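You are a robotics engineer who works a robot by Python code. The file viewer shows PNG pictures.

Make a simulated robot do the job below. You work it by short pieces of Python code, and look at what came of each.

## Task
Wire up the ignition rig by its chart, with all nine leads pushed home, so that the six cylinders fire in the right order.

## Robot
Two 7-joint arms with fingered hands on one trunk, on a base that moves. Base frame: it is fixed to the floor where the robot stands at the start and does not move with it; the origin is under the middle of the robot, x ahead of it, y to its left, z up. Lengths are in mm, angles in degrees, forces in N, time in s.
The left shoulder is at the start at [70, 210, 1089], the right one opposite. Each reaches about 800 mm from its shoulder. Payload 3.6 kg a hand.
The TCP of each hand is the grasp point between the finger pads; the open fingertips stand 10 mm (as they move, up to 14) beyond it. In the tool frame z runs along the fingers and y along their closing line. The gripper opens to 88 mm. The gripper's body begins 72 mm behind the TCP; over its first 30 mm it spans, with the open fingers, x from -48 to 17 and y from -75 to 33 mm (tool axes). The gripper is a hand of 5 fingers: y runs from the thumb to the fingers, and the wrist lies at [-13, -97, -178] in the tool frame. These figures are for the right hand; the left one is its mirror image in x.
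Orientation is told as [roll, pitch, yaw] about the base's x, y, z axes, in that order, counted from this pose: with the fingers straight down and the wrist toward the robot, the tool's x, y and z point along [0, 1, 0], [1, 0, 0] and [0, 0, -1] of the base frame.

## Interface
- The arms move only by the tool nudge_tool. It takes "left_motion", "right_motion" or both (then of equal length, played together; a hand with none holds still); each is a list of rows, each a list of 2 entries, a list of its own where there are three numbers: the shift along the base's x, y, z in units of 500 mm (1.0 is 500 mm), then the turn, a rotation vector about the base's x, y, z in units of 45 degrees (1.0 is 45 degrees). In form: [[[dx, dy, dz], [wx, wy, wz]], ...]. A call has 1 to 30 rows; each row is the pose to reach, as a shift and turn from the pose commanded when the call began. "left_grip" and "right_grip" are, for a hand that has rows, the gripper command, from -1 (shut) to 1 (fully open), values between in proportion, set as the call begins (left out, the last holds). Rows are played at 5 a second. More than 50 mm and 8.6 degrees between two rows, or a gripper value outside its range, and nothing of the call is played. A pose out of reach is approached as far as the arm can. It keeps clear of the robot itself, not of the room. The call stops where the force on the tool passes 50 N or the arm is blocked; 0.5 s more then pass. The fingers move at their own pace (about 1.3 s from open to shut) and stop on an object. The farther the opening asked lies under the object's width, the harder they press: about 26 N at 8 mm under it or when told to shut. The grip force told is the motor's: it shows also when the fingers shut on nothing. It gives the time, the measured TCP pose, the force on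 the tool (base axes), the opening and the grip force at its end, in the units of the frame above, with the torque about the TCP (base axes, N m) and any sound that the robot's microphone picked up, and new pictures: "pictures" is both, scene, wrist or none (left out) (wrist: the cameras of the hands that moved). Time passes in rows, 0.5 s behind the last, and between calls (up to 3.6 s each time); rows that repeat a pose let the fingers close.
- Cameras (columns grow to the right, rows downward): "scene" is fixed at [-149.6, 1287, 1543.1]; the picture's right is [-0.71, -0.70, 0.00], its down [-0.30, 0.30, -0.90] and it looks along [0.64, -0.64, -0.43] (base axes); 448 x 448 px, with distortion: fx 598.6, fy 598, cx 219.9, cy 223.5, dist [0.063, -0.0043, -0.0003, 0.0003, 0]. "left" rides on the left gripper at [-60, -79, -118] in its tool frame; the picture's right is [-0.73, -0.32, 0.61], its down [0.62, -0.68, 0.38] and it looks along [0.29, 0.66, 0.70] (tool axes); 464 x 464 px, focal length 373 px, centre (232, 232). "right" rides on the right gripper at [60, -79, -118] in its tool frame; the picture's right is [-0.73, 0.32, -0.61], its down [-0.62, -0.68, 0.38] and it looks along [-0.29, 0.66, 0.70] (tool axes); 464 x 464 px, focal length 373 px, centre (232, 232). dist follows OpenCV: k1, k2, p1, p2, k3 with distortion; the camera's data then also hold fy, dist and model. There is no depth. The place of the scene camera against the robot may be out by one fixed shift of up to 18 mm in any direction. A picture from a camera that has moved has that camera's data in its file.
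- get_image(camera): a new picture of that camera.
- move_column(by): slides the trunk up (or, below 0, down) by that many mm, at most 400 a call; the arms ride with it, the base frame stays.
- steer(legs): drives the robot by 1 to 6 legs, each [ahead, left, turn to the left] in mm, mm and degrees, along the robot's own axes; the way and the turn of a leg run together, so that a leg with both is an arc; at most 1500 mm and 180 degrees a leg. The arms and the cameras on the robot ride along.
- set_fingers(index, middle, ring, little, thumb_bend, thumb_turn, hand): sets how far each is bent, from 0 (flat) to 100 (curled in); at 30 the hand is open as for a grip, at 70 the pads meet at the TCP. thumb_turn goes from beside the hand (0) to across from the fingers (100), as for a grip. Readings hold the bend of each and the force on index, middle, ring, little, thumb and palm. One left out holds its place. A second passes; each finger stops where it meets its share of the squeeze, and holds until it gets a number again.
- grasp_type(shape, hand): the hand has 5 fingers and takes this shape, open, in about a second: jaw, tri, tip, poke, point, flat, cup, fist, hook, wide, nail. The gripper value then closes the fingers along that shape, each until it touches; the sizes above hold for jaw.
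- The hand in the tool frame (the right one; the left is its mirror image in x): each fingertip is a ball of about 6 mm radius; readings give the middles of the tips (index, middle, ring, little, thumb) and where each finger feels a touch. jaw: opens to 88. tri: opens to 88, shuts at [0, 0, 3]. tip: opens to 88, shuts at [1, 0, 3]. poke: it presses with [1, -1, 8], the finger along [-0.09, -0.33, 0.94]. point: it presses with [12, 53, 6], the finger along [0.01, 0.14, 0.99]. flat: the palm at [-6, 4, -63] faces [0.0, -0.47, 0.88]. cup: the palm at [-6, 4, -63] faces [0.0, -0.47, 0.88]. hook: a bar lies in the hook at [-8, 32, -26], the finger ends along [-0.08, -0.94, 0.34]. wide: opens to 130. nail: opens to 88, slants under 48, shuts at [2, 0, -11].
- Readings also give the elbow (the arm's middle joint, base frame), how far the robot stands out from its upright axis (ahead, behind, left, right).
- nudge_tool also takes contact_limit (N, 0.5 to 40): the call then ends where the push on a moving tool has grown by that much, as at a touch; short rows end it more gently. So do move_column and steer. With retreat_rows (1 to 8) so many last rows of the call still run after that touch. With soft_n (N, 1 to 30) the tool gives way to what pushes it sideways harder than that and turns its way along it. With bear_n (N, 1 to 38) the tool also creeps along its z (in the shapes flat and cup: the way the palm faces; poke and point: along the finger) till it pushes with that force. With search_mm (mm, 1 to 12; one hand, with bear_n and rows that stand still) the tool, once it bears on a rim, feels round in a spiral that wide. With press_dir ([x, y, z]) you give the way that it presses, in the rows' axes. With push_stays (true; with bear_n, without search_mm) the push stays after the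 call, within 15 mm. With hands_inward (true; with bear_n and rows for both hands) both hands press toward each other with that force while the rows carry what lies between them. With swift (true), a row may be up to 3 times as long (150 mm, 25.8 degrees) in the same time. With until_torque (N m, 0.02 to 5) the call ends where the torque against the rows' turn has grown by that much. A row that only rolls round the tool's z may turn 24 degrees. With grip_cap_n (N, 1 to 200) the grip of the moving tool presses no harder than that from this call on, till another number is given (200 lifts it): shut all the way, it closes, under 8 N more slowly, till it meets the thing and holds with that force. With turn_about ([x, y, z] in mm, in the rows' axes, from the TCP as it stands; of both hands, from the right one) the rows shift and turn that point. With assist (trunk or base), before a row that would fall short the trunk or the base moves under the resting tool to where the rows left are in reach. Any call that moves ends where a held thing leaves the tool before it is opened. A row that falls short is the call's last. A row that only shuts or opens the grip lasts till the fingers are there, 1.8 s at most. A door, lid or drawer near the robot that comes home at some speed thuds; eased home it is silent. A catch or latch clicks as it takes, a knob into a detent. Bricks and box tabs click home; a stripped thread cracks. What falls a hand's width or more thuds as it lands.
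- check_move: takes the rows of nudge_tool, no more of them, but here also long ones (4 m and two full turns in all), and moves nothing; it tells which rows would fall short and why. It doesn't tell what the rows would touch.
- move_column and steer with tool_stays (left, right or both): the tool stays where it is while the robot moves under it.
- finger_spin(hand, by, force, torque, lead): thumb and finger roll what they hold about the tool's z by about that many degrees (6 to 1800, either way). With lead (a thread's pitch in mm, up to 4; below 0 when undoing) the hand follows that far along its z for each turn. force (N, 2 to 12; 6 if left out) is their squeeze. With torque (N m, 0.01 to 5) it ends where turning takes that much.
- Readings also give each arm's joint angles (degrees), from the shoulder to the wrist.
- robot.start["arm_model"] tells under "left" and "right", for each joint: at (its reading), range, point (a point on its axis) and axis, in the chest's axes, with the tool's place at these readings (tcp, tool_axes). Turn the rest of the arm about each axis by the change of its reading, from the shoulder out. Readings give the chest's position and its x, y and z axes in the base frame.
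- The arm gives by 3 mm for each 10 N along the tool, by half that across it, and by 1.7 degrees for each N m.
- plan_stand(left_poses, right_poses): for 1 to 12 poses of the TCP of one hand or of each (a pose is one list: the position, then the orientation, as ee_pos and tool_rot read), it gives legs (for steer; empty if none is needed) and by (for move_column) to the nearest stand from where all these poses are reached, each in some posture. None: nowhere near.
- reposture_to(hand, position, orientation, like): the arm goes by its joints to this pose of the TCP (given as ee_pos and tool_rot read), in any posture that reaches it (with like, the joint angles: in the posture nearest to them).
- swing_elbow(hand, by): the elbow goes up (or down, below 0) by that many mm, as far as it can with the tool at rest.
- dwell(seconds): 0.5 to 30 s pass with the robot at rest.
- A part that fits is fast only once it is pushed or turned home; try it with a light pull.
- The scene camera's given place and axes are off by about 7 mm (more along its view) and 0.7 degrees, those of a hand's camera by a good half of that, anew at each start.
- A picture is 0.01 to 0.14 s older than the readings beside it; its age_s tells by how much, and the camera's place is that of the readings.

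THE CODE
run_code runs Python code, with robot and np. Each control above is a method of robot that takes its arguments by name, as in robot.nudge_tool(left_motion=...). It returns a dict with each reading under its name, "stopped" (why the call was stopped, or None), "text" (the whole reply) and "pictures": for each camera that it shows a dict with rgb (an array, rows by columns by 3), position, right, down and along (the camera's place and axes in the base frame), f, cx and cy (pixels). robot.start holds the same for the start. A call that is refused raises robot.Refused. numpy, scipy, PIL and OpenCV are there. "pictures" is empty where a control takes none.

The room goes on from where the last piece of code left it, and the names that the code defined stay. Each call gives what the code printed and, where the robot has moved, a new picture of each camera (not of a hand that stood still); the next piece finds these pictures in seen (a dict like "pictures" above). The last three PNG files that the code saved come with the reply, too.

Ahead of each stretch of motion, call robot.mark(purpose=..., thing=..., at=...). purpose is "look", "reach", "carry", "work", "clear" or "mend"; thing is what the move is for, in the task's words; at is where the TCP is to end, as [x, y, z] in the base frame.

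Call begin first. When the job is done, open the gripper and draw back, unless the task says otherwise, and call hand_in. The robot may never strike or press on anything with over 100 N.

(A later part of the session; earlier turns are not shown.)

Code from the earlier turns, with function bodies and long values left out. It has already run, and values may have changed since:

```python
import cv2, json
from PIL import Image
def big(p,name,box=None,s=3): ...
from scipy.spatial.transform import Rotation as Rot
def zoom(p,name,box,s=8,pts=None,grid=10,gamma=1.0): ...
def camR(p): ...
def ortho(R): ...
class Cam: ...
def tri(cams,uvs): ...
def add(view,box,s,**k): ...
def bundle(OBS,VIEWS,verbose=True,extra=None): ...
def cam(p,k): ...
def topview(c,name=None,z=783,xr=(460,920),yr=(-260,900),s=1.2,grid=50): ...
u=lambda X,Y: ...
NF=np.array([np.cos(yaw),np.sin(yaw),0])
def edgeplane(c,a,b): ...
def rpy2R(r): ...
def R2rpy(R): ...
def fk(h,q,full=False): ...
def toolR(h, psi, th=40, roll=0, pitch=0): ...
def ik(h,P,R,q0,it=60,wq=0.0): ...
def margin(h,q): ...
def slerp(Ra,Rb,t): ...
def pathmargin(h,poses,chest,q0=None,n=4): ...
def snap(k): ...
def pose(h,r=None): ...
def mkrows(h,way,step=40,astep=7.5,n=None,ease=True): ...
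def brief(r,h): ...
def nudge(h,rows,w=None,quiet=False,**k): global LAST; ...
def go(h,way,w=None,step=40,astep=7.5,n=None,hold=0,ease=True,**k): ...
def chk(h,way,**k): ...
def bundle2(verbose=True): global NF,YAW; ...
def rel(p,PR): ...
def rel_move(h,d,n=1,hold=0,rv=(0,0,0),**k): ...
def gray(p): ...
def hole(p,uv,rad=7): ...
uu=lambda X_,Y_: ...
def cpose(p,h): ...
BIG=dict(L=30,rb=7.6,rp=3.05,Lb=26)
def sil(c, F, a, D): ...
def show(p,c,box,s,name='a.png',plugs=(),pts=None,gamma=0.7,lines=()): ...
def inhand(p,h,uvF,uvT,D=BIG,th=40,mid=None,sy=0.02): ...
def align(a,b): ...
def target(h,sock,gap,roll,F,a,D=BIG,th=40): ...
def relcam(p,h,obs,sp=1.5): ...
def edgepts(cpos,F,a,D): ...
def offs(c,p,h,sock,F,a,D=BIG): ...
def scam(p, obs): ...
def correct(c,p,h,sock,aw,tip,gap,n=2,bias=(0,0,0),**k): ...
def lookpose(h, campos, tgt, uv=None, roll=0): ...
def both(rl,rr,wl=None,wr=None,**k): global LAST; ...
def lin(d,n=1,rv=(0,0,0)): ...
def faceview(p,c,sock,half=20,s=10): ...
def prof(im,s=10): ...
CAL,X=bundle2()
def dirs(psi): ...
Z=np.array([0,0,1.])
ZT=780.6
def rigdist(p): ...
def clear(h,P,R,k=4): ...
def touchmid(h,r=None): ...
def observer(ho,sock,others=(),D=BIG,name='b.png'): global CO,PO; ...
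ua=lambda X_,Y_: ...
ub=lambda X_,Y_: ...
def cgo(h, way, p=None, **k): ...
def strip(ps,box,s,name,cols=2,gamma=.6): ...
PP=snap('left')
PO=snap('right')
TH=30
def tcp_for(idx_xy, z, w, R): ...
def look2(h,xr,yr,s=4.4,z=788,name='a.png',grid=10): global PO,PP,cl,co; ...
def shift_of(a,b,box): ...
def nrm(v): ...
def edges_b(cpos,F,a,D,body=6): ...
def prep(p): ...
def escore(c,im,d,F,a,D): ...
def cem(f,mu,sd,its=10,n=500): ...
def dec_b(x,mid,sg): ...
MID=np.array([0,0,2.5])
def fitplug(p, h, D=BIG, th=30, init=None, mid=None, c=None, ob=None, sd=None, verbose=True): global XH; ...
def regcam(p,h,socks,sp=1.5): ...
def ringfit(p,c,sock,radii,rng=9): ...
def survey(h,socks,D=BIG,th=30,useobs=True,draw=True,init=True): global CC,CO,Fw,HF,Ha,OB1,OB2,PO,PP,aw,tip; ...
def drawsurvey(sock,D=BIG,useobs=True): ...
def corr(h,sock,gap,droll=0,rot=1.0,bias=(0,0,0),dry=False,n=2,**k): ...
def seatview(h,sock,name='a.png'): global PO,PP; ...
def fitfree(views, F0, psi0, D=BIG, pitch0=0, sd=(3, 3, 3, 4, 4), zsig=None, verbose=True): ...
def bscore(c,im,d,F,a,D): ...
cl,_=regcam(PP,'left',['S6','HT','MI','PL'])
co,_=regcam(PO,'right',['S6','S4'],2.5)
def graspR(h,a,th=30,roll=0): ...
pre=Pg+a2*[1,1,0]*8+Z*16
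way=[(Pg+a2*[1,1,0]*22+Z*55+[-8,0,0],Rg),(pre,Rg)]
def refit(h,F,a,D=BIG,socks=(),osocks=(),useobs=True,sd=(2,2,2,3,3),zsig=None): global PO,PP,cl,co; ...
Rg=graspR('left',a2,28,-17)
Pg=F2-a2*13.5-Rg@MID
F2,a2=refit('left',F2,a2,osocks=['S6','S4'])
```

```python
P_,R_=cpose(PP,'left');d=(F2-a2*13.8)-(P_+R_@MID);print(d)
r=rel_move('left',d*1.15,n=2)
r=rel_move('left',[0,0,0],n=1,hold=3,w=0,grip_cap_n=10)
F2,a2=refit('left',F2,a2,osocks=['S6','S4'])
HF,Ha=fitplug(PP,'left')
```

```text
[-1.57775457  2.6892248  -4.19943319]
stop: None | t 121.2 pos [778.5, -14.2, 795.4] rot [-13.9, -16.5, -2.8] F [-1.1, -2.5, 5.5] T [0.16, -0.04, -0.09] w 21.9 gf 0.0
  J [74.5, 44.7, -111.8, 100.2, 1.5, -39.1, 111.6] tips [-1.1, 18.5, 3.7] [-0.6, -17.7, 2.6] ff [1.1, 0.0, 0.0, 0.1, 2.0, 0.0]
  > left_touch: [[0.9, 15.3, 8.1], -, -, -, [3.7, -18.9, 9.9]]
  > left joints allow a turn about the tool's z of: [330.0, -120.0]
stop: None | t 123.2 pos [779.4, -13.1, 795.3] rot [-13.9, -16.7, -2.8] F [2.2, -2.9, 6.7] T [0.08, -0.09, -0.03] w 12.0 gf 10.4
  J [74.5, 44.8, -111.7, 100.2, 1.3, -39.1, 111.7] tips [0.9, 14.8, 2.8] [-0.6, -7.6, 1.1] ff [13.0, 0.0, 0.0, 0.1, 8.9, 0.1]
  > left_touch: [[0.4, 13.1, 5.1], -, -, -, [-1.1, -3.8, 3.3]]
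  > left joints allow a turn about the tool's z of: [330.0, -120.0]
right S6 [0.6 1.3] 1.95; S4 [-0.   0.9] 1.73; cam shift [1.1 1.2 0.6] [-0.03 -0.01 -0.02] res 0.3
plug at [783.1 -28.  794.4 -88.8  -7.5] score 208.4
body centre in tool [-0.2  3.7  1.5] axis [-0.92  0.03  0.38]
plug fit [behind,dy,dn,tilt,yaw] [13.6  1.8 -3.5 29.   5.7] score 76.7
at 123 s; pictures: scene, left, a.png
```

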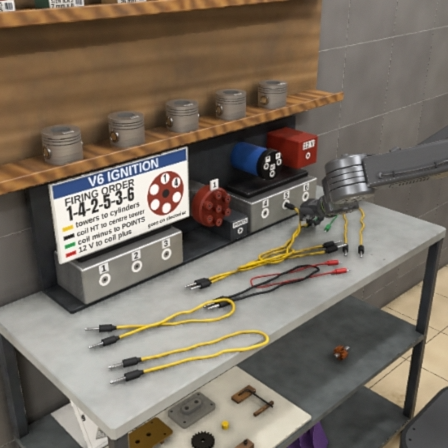

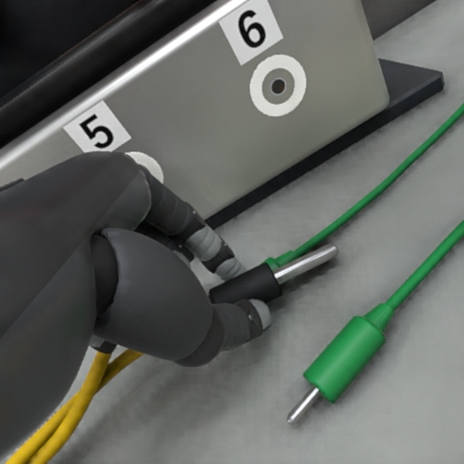

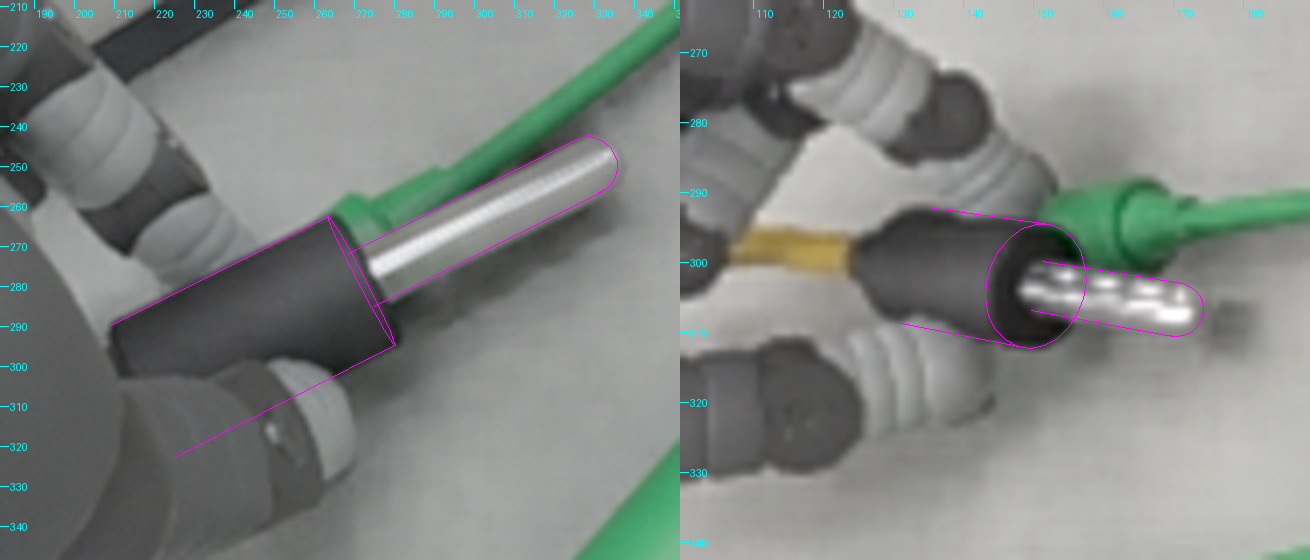

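```python
robot.mark(purpose='mend',thing='yellow lead of cylinder 5, undo the wrap around its own cable',at=[745,135,810])
P_,R_=pose('left');Rg=toolR('left',-70,15)
r=rel_move('left',[0,0,1],n=1,hold=1,w=24,quiet=True)
r=go('left',[(P_+[-3,-6,30],R_),([765,20,875],slerp(R_,Rg,.5)),([735,165,875],Rg)],step=25)
PP=snap('left');PO=snap('right');cl=cam(PP,'left');co=regcam(PO,'right',['S6','S4'],2.5)[0]
zoom(PP,'a.png',(150,150,464,464),s=4.2,gamma=.8);zoom(PO,'b.png',(0,250,180,430),s=7,gamma=.9)
ps=snap('scene');zoom(ps,'c.png',(215,195,350,290),s=10,gamma=1.1)
```

```text
stop: None | t 127.5 pos [736.6, 166.3, 874.8] rot [-15.0, 0.0, 19.9] F [-0.5, 0.1, 0.4] T [0.0, 0.04, 0.03] w 24.4 gf 0.1
  J [95.6, 70.4, -118.1, 110.5, 44.9, -43.1, 88.7] tips [0.0, 17.7, 3.4] [-0.2, -19.1, 2.8] ff [0.1, 0.0, 0.0, 0.1, 0.1, 0.0]
  > left joints allow a turn about the tool's z of: [30.0, -120.0]
right S6 [1.9 0. ] 1.91; S4 [ 0.5 -0.1] 1.78; cam shift [0.4 2.8 0.3] [-0.06 -0.   -0.01] res 0.6
at 127 s; pictures: scene, left, a.png, b.png, c.png
```

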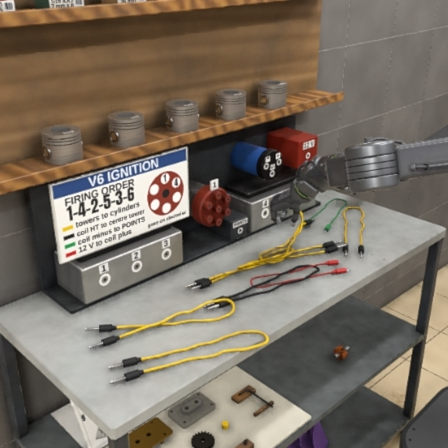

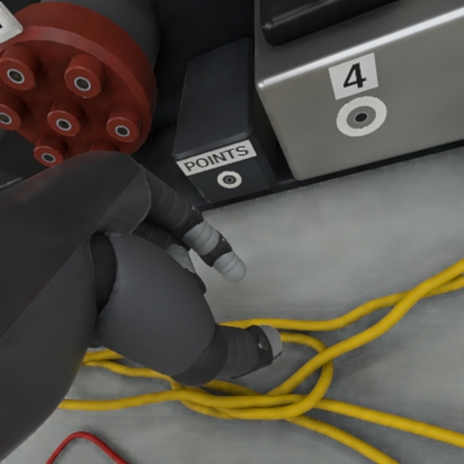

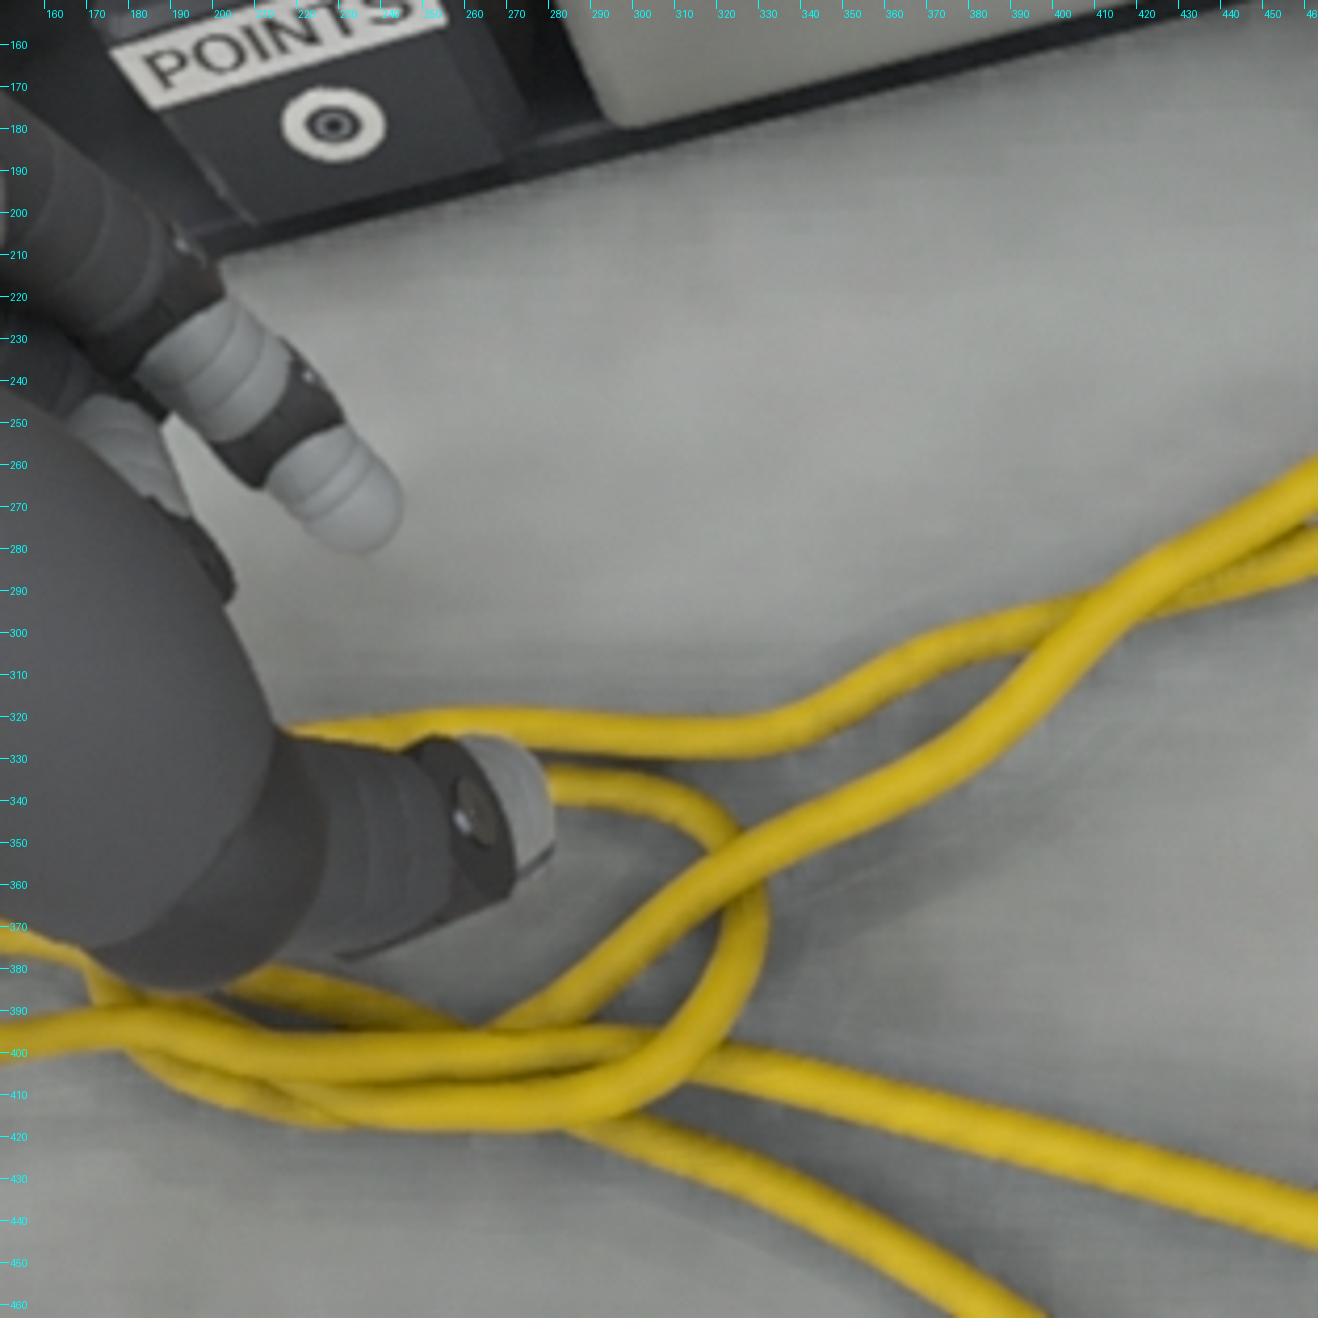

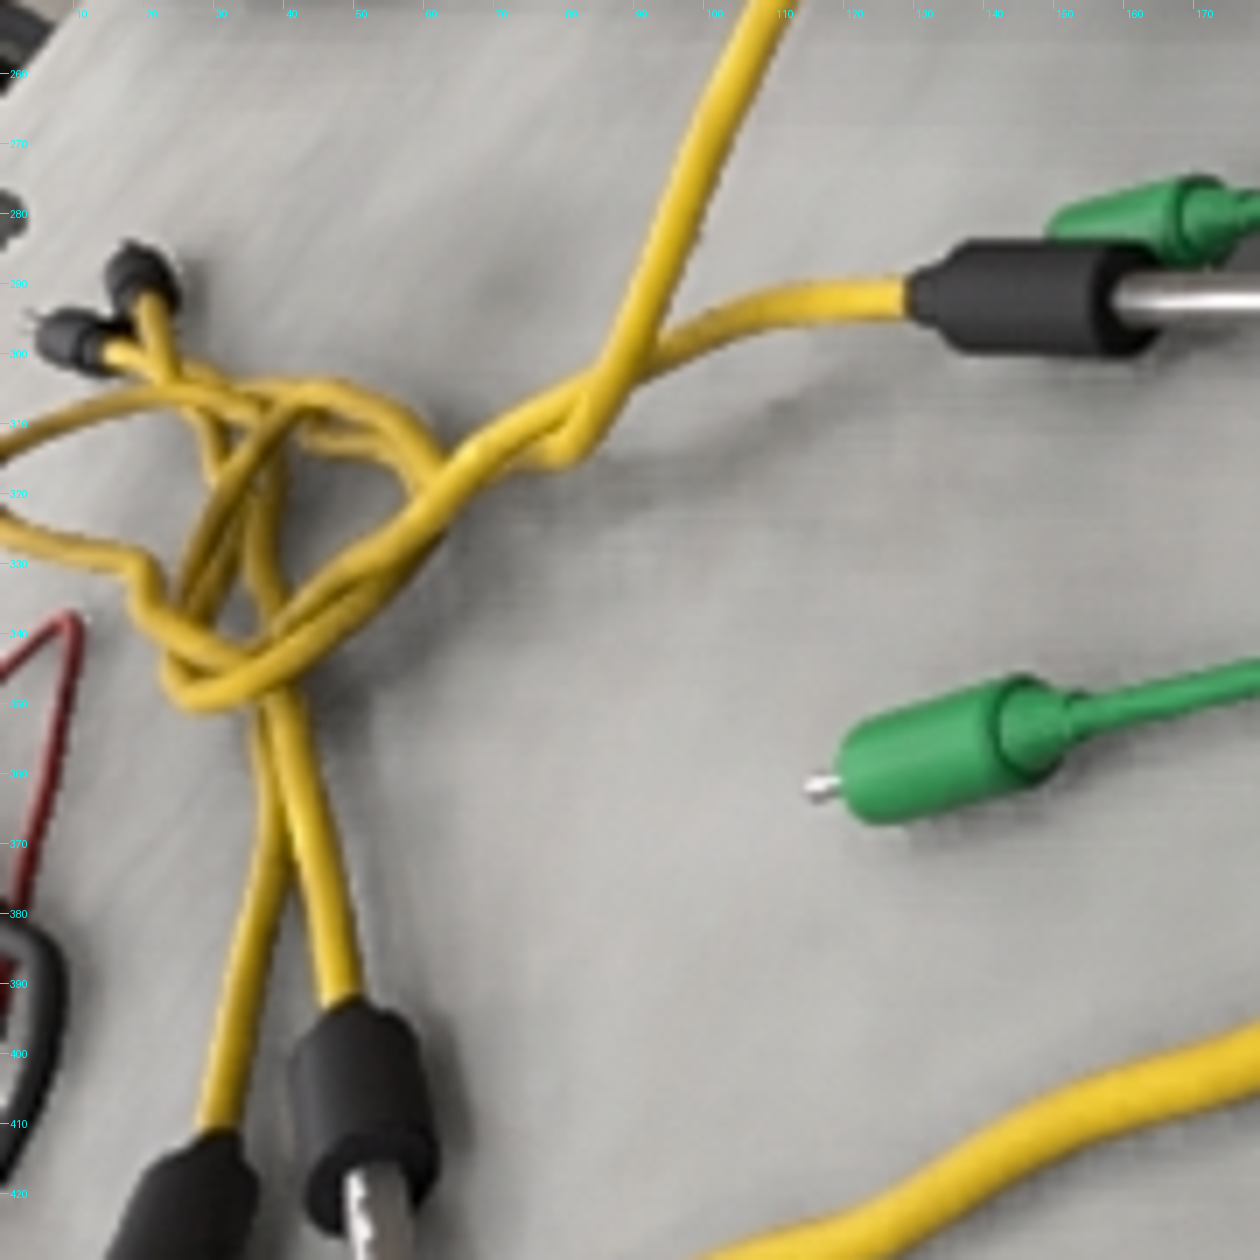

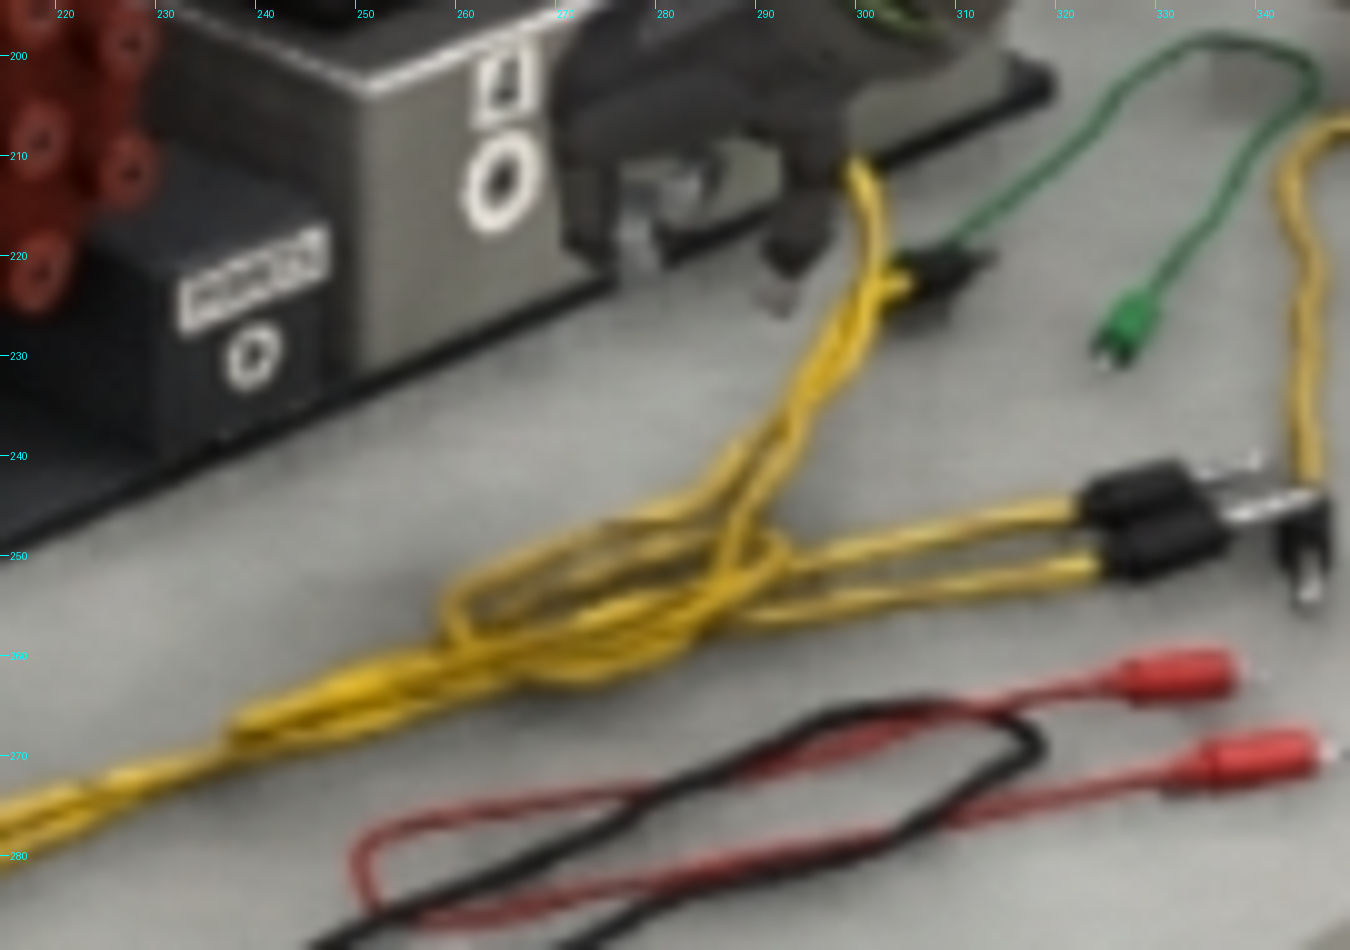

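```python
def curve3(c1,pts1,c2,poly2):
    poly2=np.array(poly2);t=np.linspace(0,len(poly2)-1,300);Q=np.stack([np.interp(t,np.arange(len(poly2)),poly2[:,k]) for k in(0,1)],1);out=[]
    D2=np.array([c2.ray(q) for q in Q])
    for p in pts1:
        d=c1.ray(p);n=np.cross(d,D2);e=np.abs(n@(c2.pos-c1.pos))/np.linalg.norm(n,axis=1);i=np.argmin(e);out.append(np.append(tri([c1,c2],[p,Q[i]]),e[i]))
    return np.array(out).round(1)
ua=lambda q:np.array([150+q[0]/4.2-.5,150+q[1]/4.2-.5]);ub=lambda q:np.array([q[0]/7-.5,250+q[1]/7-.5])
s2=curve3(cl,[ua(q) for q in[(600,970),(740,860),(860,803),(950,755),(1040,672),(1130,590),(1300,483)]],co,[ub(q) for q in[(900,298),(770,308),(660,355),(560,397),(480,440),(420,510),(360,565),(280,640),(240,665)]]);print(s2)
s1=curve3(cl,[ua(q) for q in[(500,728),(760,735),(920,655),(1050,620),(1300,550)]],co,[ub(q) for q in[(775,5),(680,220),(620,380),(565,455),(490,462),(440,480),(405,430),(330,388),(270,420),(215,520)]]);print(s1)
```

```text
[[7.243e+02 1.721e+02 7.925e+02 1.000e-01]
 [7.350e+02 1.507e+02 7.964e+02 0.000e+00]
 [7.387e+02 1.337e+02 8.007e+02 1.000e-01]
 [7.422e+02 1.216e+02 8.035e+02 0.000e+00]
 [7.501e+02 1.088e+02 8.061e+02 1.000e-01]
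 [7.576e+02 9.620e+01 8.085e+02 1.000e-01]
 [7.678e+02 7.390e+01 8.079e+02 1.000e-01]]
[[7.737e+02 1.939e+02 7.603e+02 0.000e+00]
 [7.409e+02 1.416e+02 8.236e+02 1.000e-01]
 [7.536e+02 1.221e+02 8.089e+02 0.000e+00]
 [7.527e+02 1.064e+02 8.150e+02 0.000e+00]
 [7.511e+02 8.030e+01 8.261e+02 0.000e+00]]
at 127 s; pictures: none, as the robot has not moved
```

```python
Rg=toolR('left',-65,12);Pg=np.array([743.5,119,803.5])-Rg@MID
r=cgo('left',[(Pg+Z*20,Rg),(Pg,Rg)],w=16,step=15)
r=rel_move('left',[0,0,0],n=1,hold=3,w=0,grip_cap_n=10)
zoom(snap('left'),'b.png',(150,200,464,400),s=3,gamma=.8)
if r['left_finger forces'][0]>3:
    R2=toolR('left',-42,12)
    r=go('left',[([735,160,809],slerp(Rg,R2,.6)),([722,208,812],R2)],step=7,contact_limit=7)
PO=snap('right');zoom(PO,'a.png',(0,190,220,400),s=5,gamma=.8)
```

```text
stop: None | t 129.6 pos [741.8, 117.0, 804.2] rot [-12.0, 0.2, 24.9] F [0.3, 0.0, 0.2] T [0.04, 0.0, -0.02] w 17.7 gf 0.0
  J [83.5, 57.2, -116.4, 105.9, 30.8, -50.6, 108.9] tips [-0.3, 14.9, 3.0] [0.1, -13.8, 1.5] ff [0.0, 0.0, 0.0, 0.0, 0.0, 0.0]
  > left joints allow a turn about the tool's z of: [150.0, -130.0]
stop: None | t 131.6 pos [742.1, 116.5, 804.4] rot [-12.0, 0.2, 24.9] F [0.2, 0.5, 0.1] T [0.01, -0.03, -0.04] w 0.0 gf 10.1
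  J [83.5, 57.1, -116.3, 105.9, 30.9, -50.6, 108.9] tips [-1.2, 8.2, 4.3] [-0.9, -7.2, 4.0] ff [0.0, 0.1, 0.0, 0.0, 0.0, 0.0]
  > left joints allow a turn about the tool's z of: [150.0, -130.0]
at 132 s; pictures: scene, left, b.png, a.png
```

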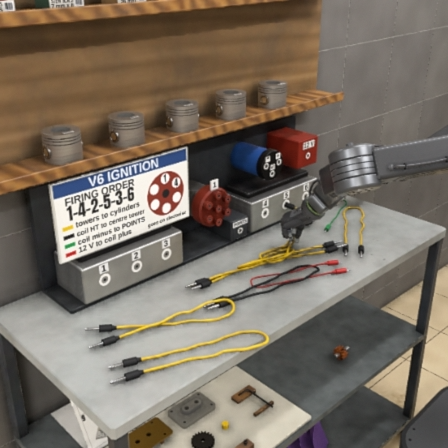

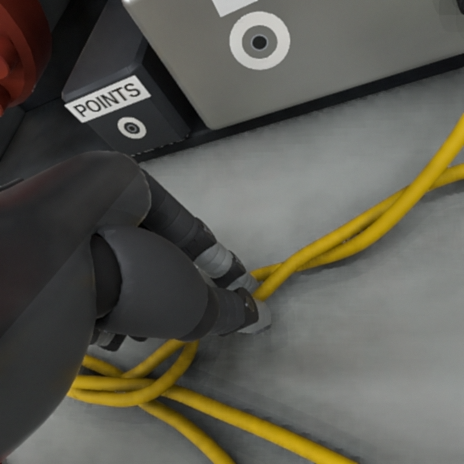

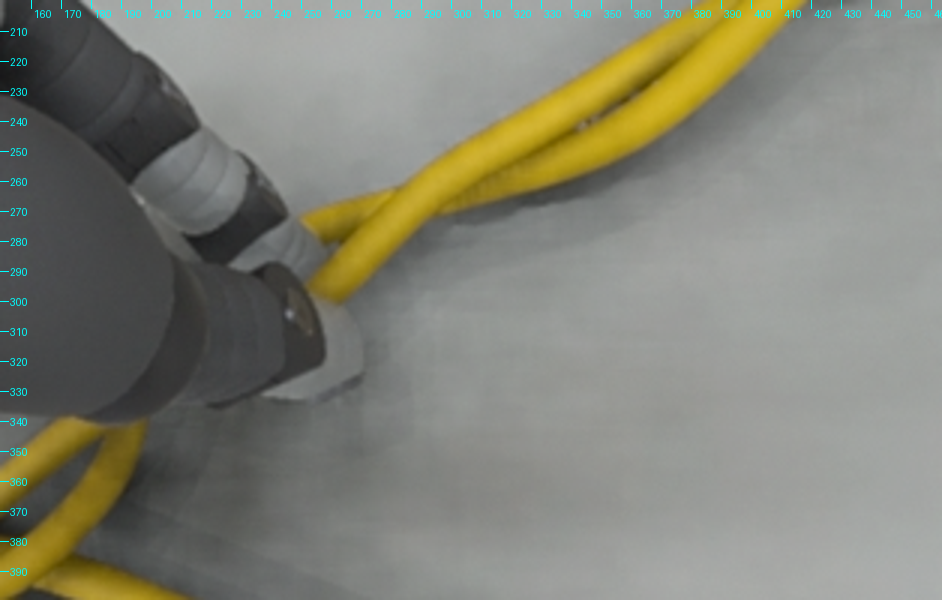

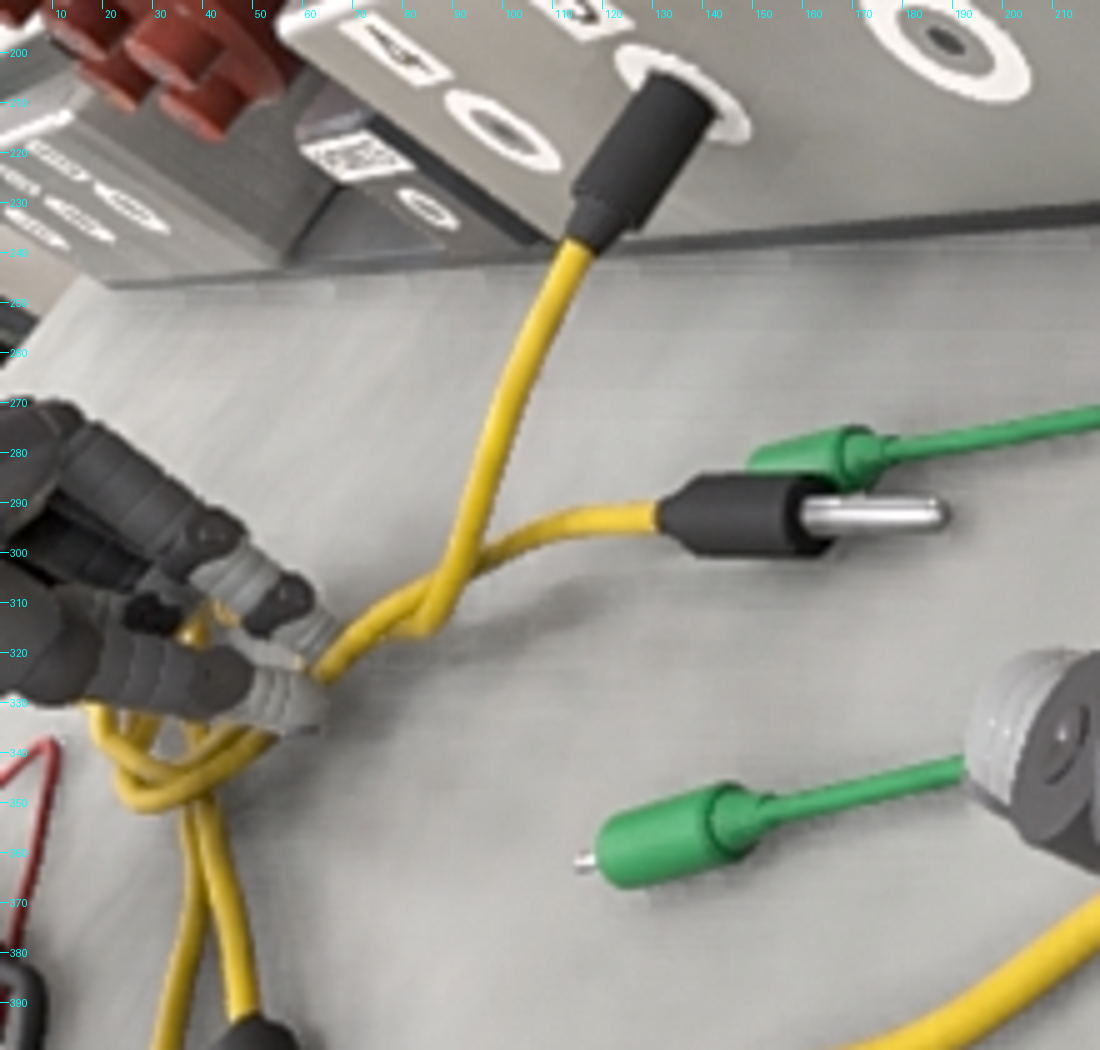

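```python
R2=toolR('left',-42,12)
r=go('left',[([735,160,809],slerp(Rg,R2,.6)),([722,208,812],R2)],step=7,contact_limit=7)
PO=snap('right');zoom(PO,'a.png',(0,190,220,400),s=5,gamma=.8)
```

```text
stop: None | t 136.0 pos [721.9, 207.8, 812.6] rot [-11.9, -0.4, 47.9] F [0.1, -0.5, 0.1] T [-0.07, 0.02, -0.01] w 0.0 gf 10.3
  J [84.8, 65.9, -116.1, 108.1, 32.5, -61.2, 120.0] tips [-1.2, 8.2, 4.3] [-0.9, -7.2, 4.0] ff [0.0, 0.0, 0.0, 0.0, 0.1, 0.1]
  > left joints allow a turn about the tool's z of: [180.0, -120.0]
at 136 s; pictures: scene, left, a.png
```

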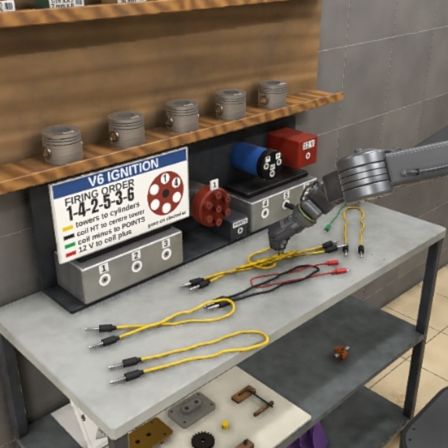

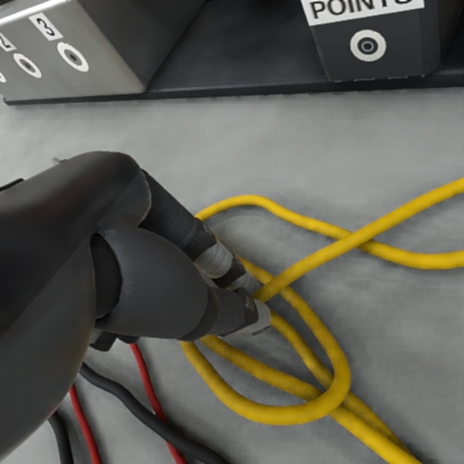

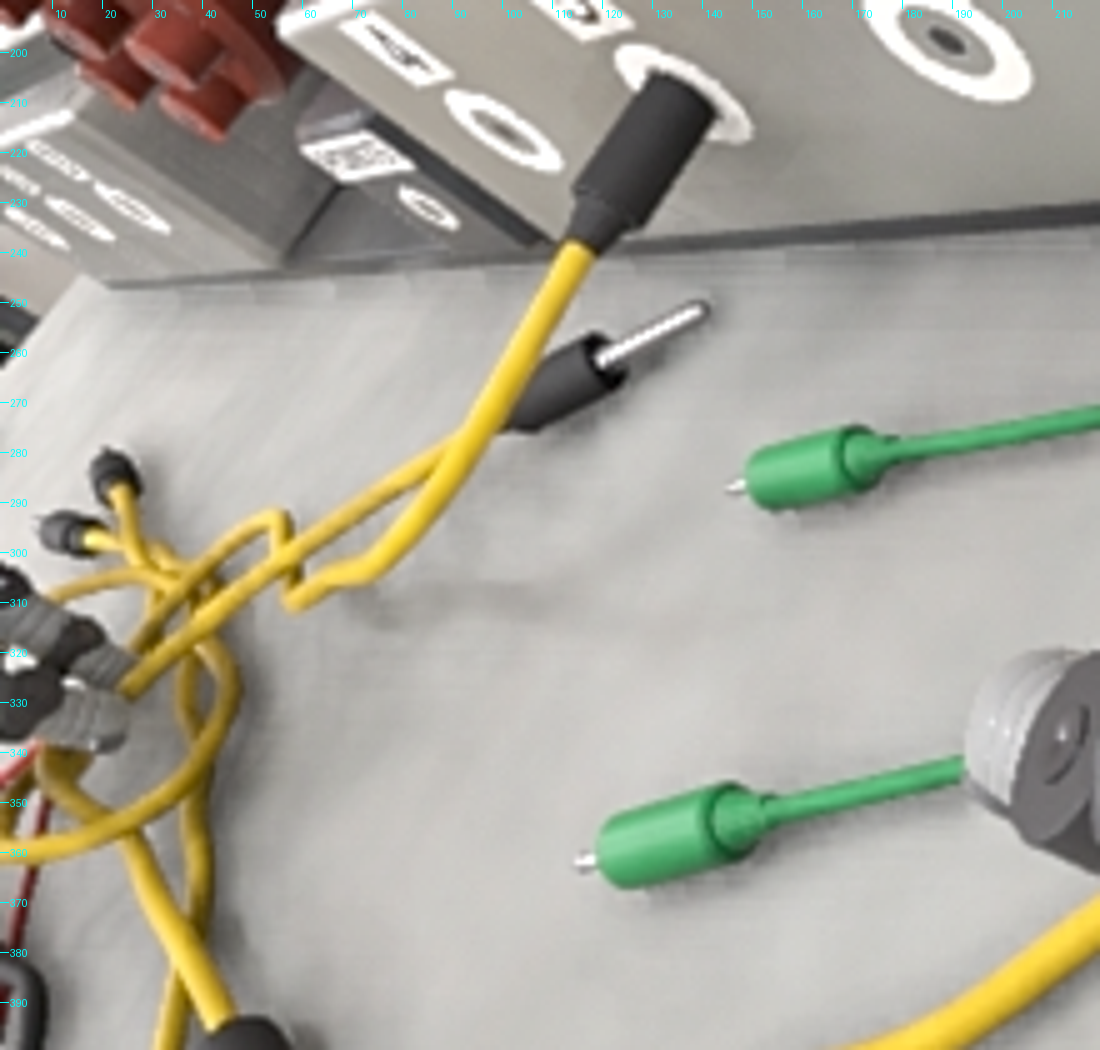

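```python
co=regcam(PO,'right',['S6','S4'],2.5)[0]
ub=lambda q:np.array([q[0]/5-.5,190+q[1]/5-.5])
print(co.onz(ub((603,360)),789).round(),co.onz(ub((708,305)),786).round())
P_,R_=pose('left');R3=toolR('left',-47,12)
r=go('left',[([700,236,812],R3),([698,238,808],R3)],step=8,contact_limit=6)
r=rel_move('left',[0,0,0],n=1,hold=1,w=26,quiet=True)
Rg=toolR('left',-58,30)
r=go('left',[(pose('left')[0]+Z*30,R3),([770,150,862],Rg)],step=25)
look2('left',(700,880),(20,240),s=3,grid=20)
zoom(PO,'b.png',(0,190,220,400),s=5,gamma=.8)
```

```text
right S6 [1.9 0.1] 1.98; S4 [ 0.5 -0.2] 1.77; cam shift [0.4 2.7 0.4] [-0.07 -0.    0.01] res 0.6
[834. 100. 789.] [850.  70. 786.]
stop: None | t 138.6 pos [698.6, 237.5, 807.5] rot [-12.2, 0.1, 43.4] F [-0.2, -1.5, 0.2] T [-0.03, 0.02, -0.02] w 0.0 gf 10.3
  J [86.9, 73.2, -120.1, 109.8, 30.4, -53.3, 114.5] tips [-1.2, 8.2, 4.3] [-0.9, -7.2, 4.0] ff [0.0, 0.0, 0.0, 0.0, 0.0, 0.0]
  > left joints allow a turn about the tool's z of: [50.0, -130.0]
stop: None | t 142.6 pos [768.5, 150.8, 860.4] rot [-30.2, 0.2, 31.8] F [-0.6, -0.4, -0.9] T [0.0, 0.01, -0.01] w 26.3 gf 0.1
  J [86.2, 67.7, -112.7, 106.1, 31.5, -36.7, 115.8] tips [0.0, 19.9, 3.4] [0.5, -19.6, 2.6] ff [0.1, 0.0, 0.1, 0.0, 0.0, 0.0]
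  > left joints allow a turn about the tool's z of: [130.0, -130.0]
at 143 s; pictures: scene, left, a.png, b.png
```

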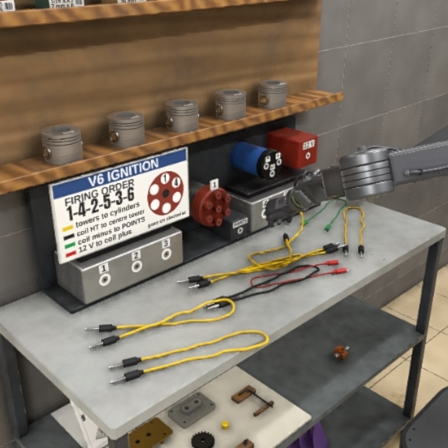

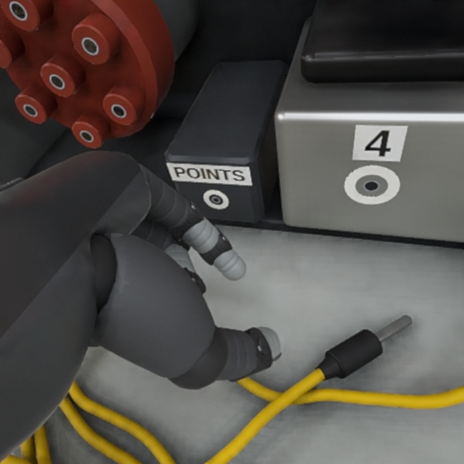

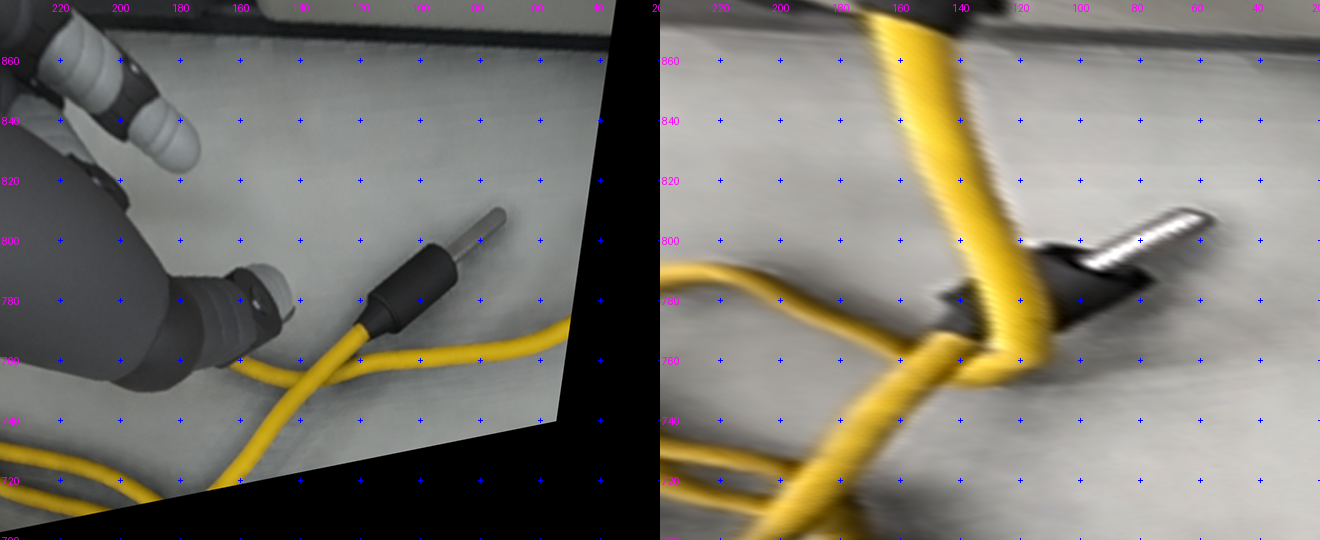

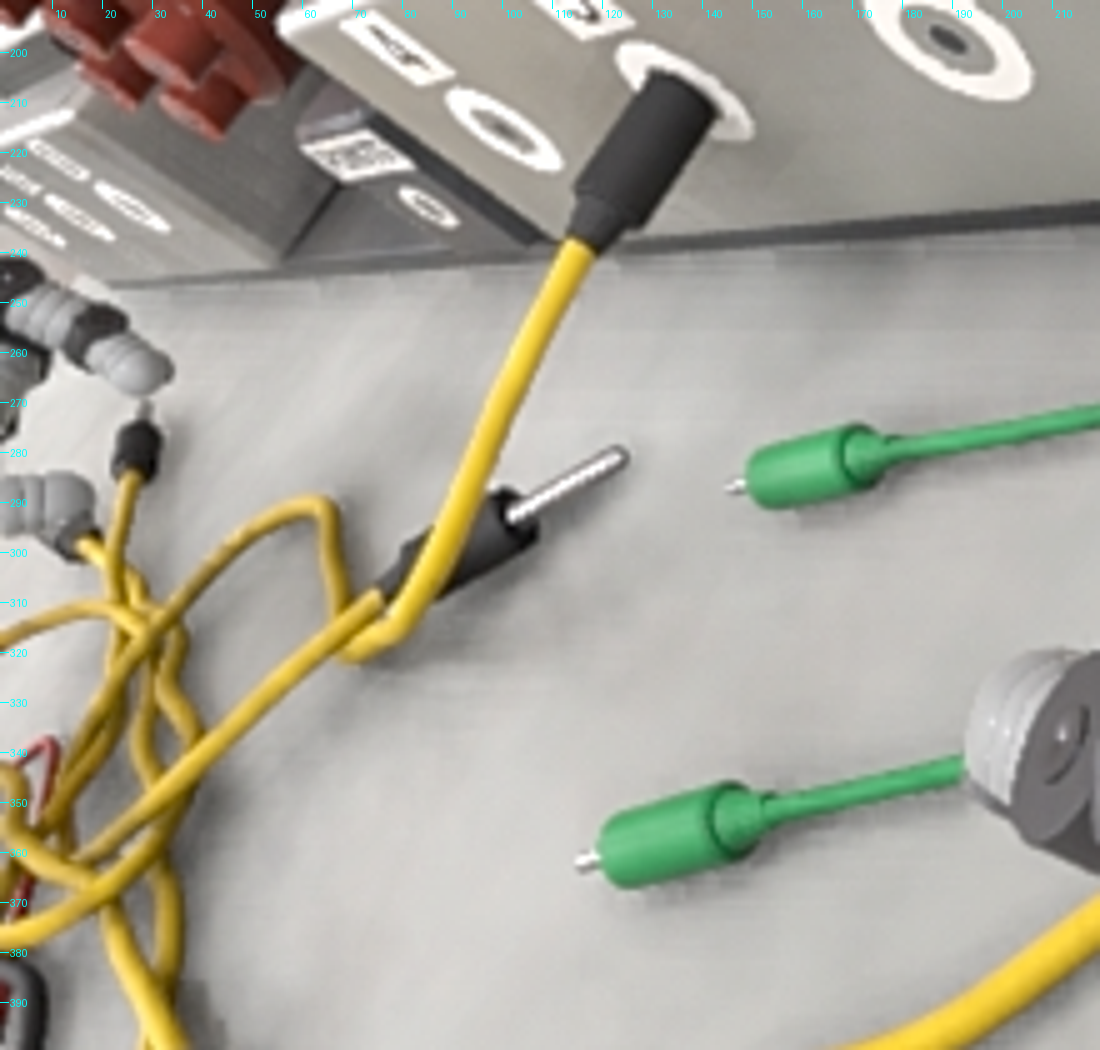

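```python
F2,a2=refit('left',np.array([792,94,789.]),dirs(-48)[0],osocks=['S6','S4'],sd=(3,3,2,4,4))
ZMIN=790.6
def pickpose(h,F,a,th=30,roll=0,back=13.8):
    R=graspR(h,a,th,roll);P=F-a*back-R@MID
    # keep the thumb nail and the index tip just off the bench
    sg=1 if h=='right' else -1;low=min((R@np.array([-4*sg,-20,9.7]))[2],(R@np.array([4*sg,-20,9.7]))[2],(R@np.array([0,19,3.3]))[2]-6.2)
    P[2]=max(P[2],ZT+0.6-low);return P,R
Pg,Rg=pickpose('left',F2,a2);print(Pg,clear('left',Pg,Rg))
robot.mark(purpose='reach',thing='yellow lead of cylinder 5, second plug',at=Pg.tolist())
r=cgo('left',[(Pg+Z*22,Rg),(Pg+Z*3,Rg)],w=24,step=20)
F2,a2=refit('left',F2,a2,osocks=['S6','S4'])
```

```text
right S6 [2.1 0. ] 1.94; S4 [ 0.7 -0.2] 1.78; cam shift [0.3 2.6 0.5] [-0.06 -0.    0.01] res 0.5
plug at [790.4  93.5 790.5 -47.4  -8.5] score 222.7
body centre in tool [ -6.  -14.1  84.2] axis [-0.76  0.19  0.62]
[780.49798087 104.1997062  794.82232319] [(26, 'pip2', 'table'), (26, 'pip3', 'table'), (28, 'pip4', 'table'), (31, 'pip1', 'table')]
stop: None | t 144.3 pos [781.5, 102.7, 798.2] rot [-21.3, -0.2, 42.8] F [-0.6, 0.0, -0.6] T [-0.04, 0.02, 0.02] w 24.9 gf 0.0
  J [78.9, 50.5, -111.9, 99.5, 27.4, -56.8, 130.1] tips [0.1, 18.0, 3.8] [0.1, -19.1, 2.0] ff [0.0, 0.0, 0.0, 0.0, 0.0, 0.0]
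  > left joints allow a turn about the tool's z of: [170.0, -130.0]
right S6 [1.8 0. ] 1.99; S4 [ 0.4 -0.2] 1.69; cam shift [0.4 2.8 0.3] [-0.07  0.    0.  ] res 0.6
plug at [789.1  90.5 790.7 -45.4  -5.8] score 197.0
body centre in tool [ 1.6 -2.4  7.7] axis [-0.89  0.03  0.46]
at 144 s; pictures: scene, left, a.png
```

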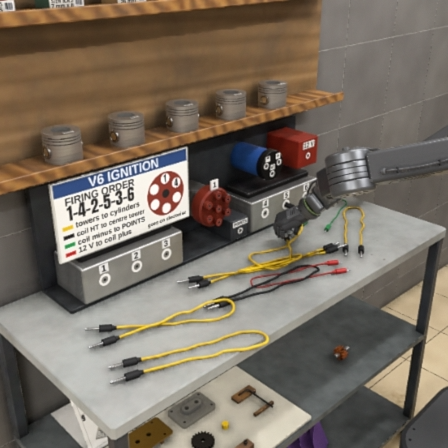

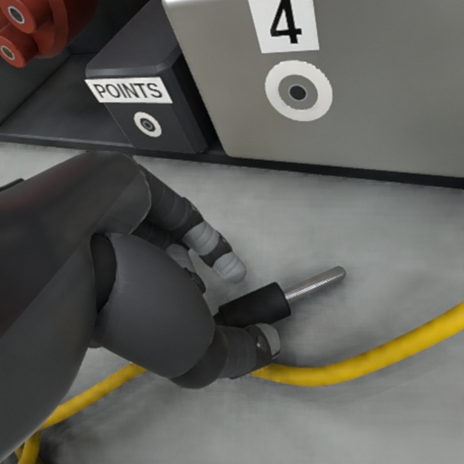

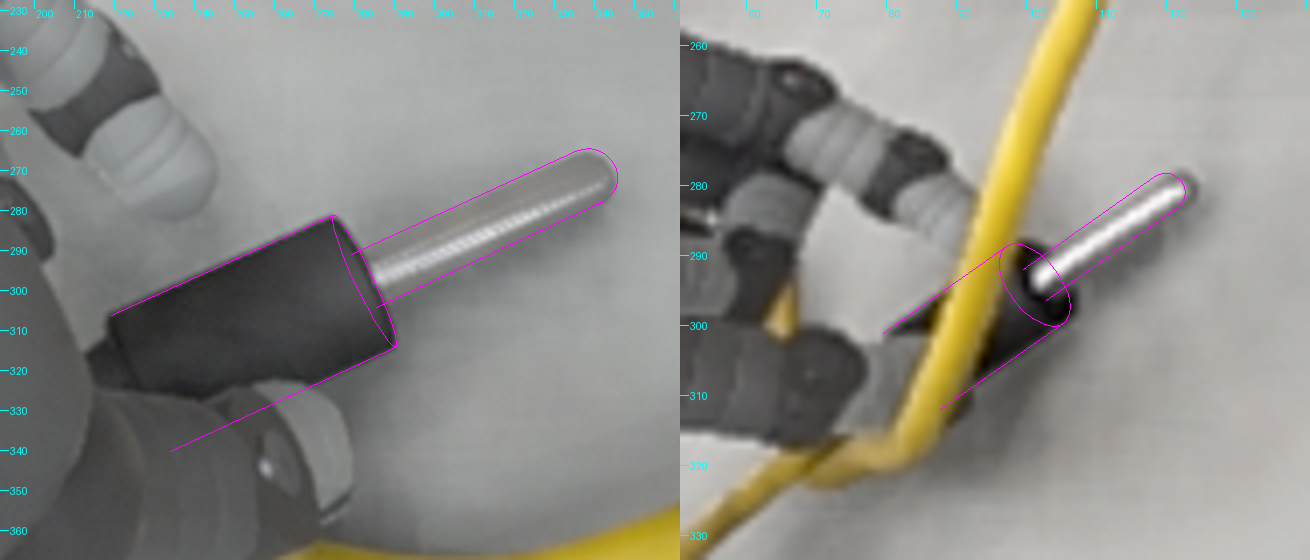

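```python
P_,R_=cpose(PP,'left');d=(F2-a2*13.8)-(P_+R_@MID)+Z*-0.8;print(d)
r=rel_move('left',d,n=2,quiet=True)
r=rel_move('left',[0,0,0],n=1,hold=3,w=0,grip_cap_n=11)
robot.mark(purpose='carry',thing='yellow lead of cylinder 5, plug for its tower',at=(X['T5']-NF*55).tolist())
r=rel_move('left',[0,3,15],n=2)
PP=snap('left');HF,Ha=fitplug(PP,'left');c=cam(PP,'left');P_,R_=cpose(PP,'left')
show(PP,c,(190,230,370,350),6,plugs=[(P_+R_@HF,R_@Ha,BIG)])
Pt,Rt=target('left','T5',12,35,HF,Ha,th=TH);print(clear('left',Pt+NF*42,Rt))
Po,Ro=lookpose('right',np.array([705,-125,975.]),X['T5']);print(Po,clear('right',Po,Ro))
P_,R_=pose('left')
wayL=[(P_+[5,35,45],slerp(R_,Rt,0.3)),(Pt-NF*14+[0,-35,5],slerp(R_,Rt,0.85)),(Pt,Rt)]
chk('left',wayL+[(Pt+NF*42,Rt)])
```

```text
[-1.74117998 -1.71564735 -6.17231232]
stop: None | t 147.9 pos [779.0, 101.8, 792.5] rot [-21.3, -0.2, 42.7] F [0.3, -0.5, 0.8] T [-0.02, 0.02, -0.02] w 7.5 gf 11.0
  J [77.9, 50.1, -111.8, 99.0, 26.4, -56.6, 130.8] tips [-0.5, 10.1, 4.1] [-0.4, -12.0, 3.1] ff [11.4, 0.1, 0.0, 0.1, 11.4, 0.1]
  > left_touch: [[-1.6, 6.9, 2.6], -, -, -, [-0.1, -8.2, 2.9]]
  > left joints allow a turn about the tool's z of: [170.0, -130.0]
stop: None | t 148.8 pos [780.1, 106.3, 806.0] rot [-21.3, -0.2, 42.7] F [-0.1, -0.7, -0.3] T [-0.03, 0.01, 0.01] w 7.6 gf 11.0
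  J [79.4, 51.7, -111.2, 100.6, 28.1, -57.2, 128.9] tips [-0.5, 10.1, 4.1] [-0.4, -12.0, 3.1] ff [11.3, 0.1, 0.1, 0.0, 11.4, 0.0]
  > left_touch: [[-1.5, 7.9, 3.0], -, -, -, [0.3, -7.5, 2.8]]
  > left joints allow a turn about the tool's z of: [170.0, -130.0]
plug fit [behind,dy,dn,tilt,yaw] [14.   0.1  0.7 26.9  1. ] score 71.4
[(11, 'pip1', 'tow'), (21, 'th2', 'tow'), (23, 'k1', 'tow'), (25, 'pip2', 'tow')]
[750.59862757  -4.23358937 890.73114913] [(45, 'pip3', 'plugS5'), (46, 'pip2', 'plugS5'), (50, 'pip4', 'plugS5'), (53, 'k3', 'bankR')]
every row is in reach
left fingertips at the last pose, as now bent (base frame): [[859.0, 286.0, 862.0], [829.0, 303.0, 904.0], [813.0, 302.0, 904.0], [803.0, 301.0, 904.0], [857.0, 269.0, 875.0]]
at 149 s; pictures: scene, left, a.png
```

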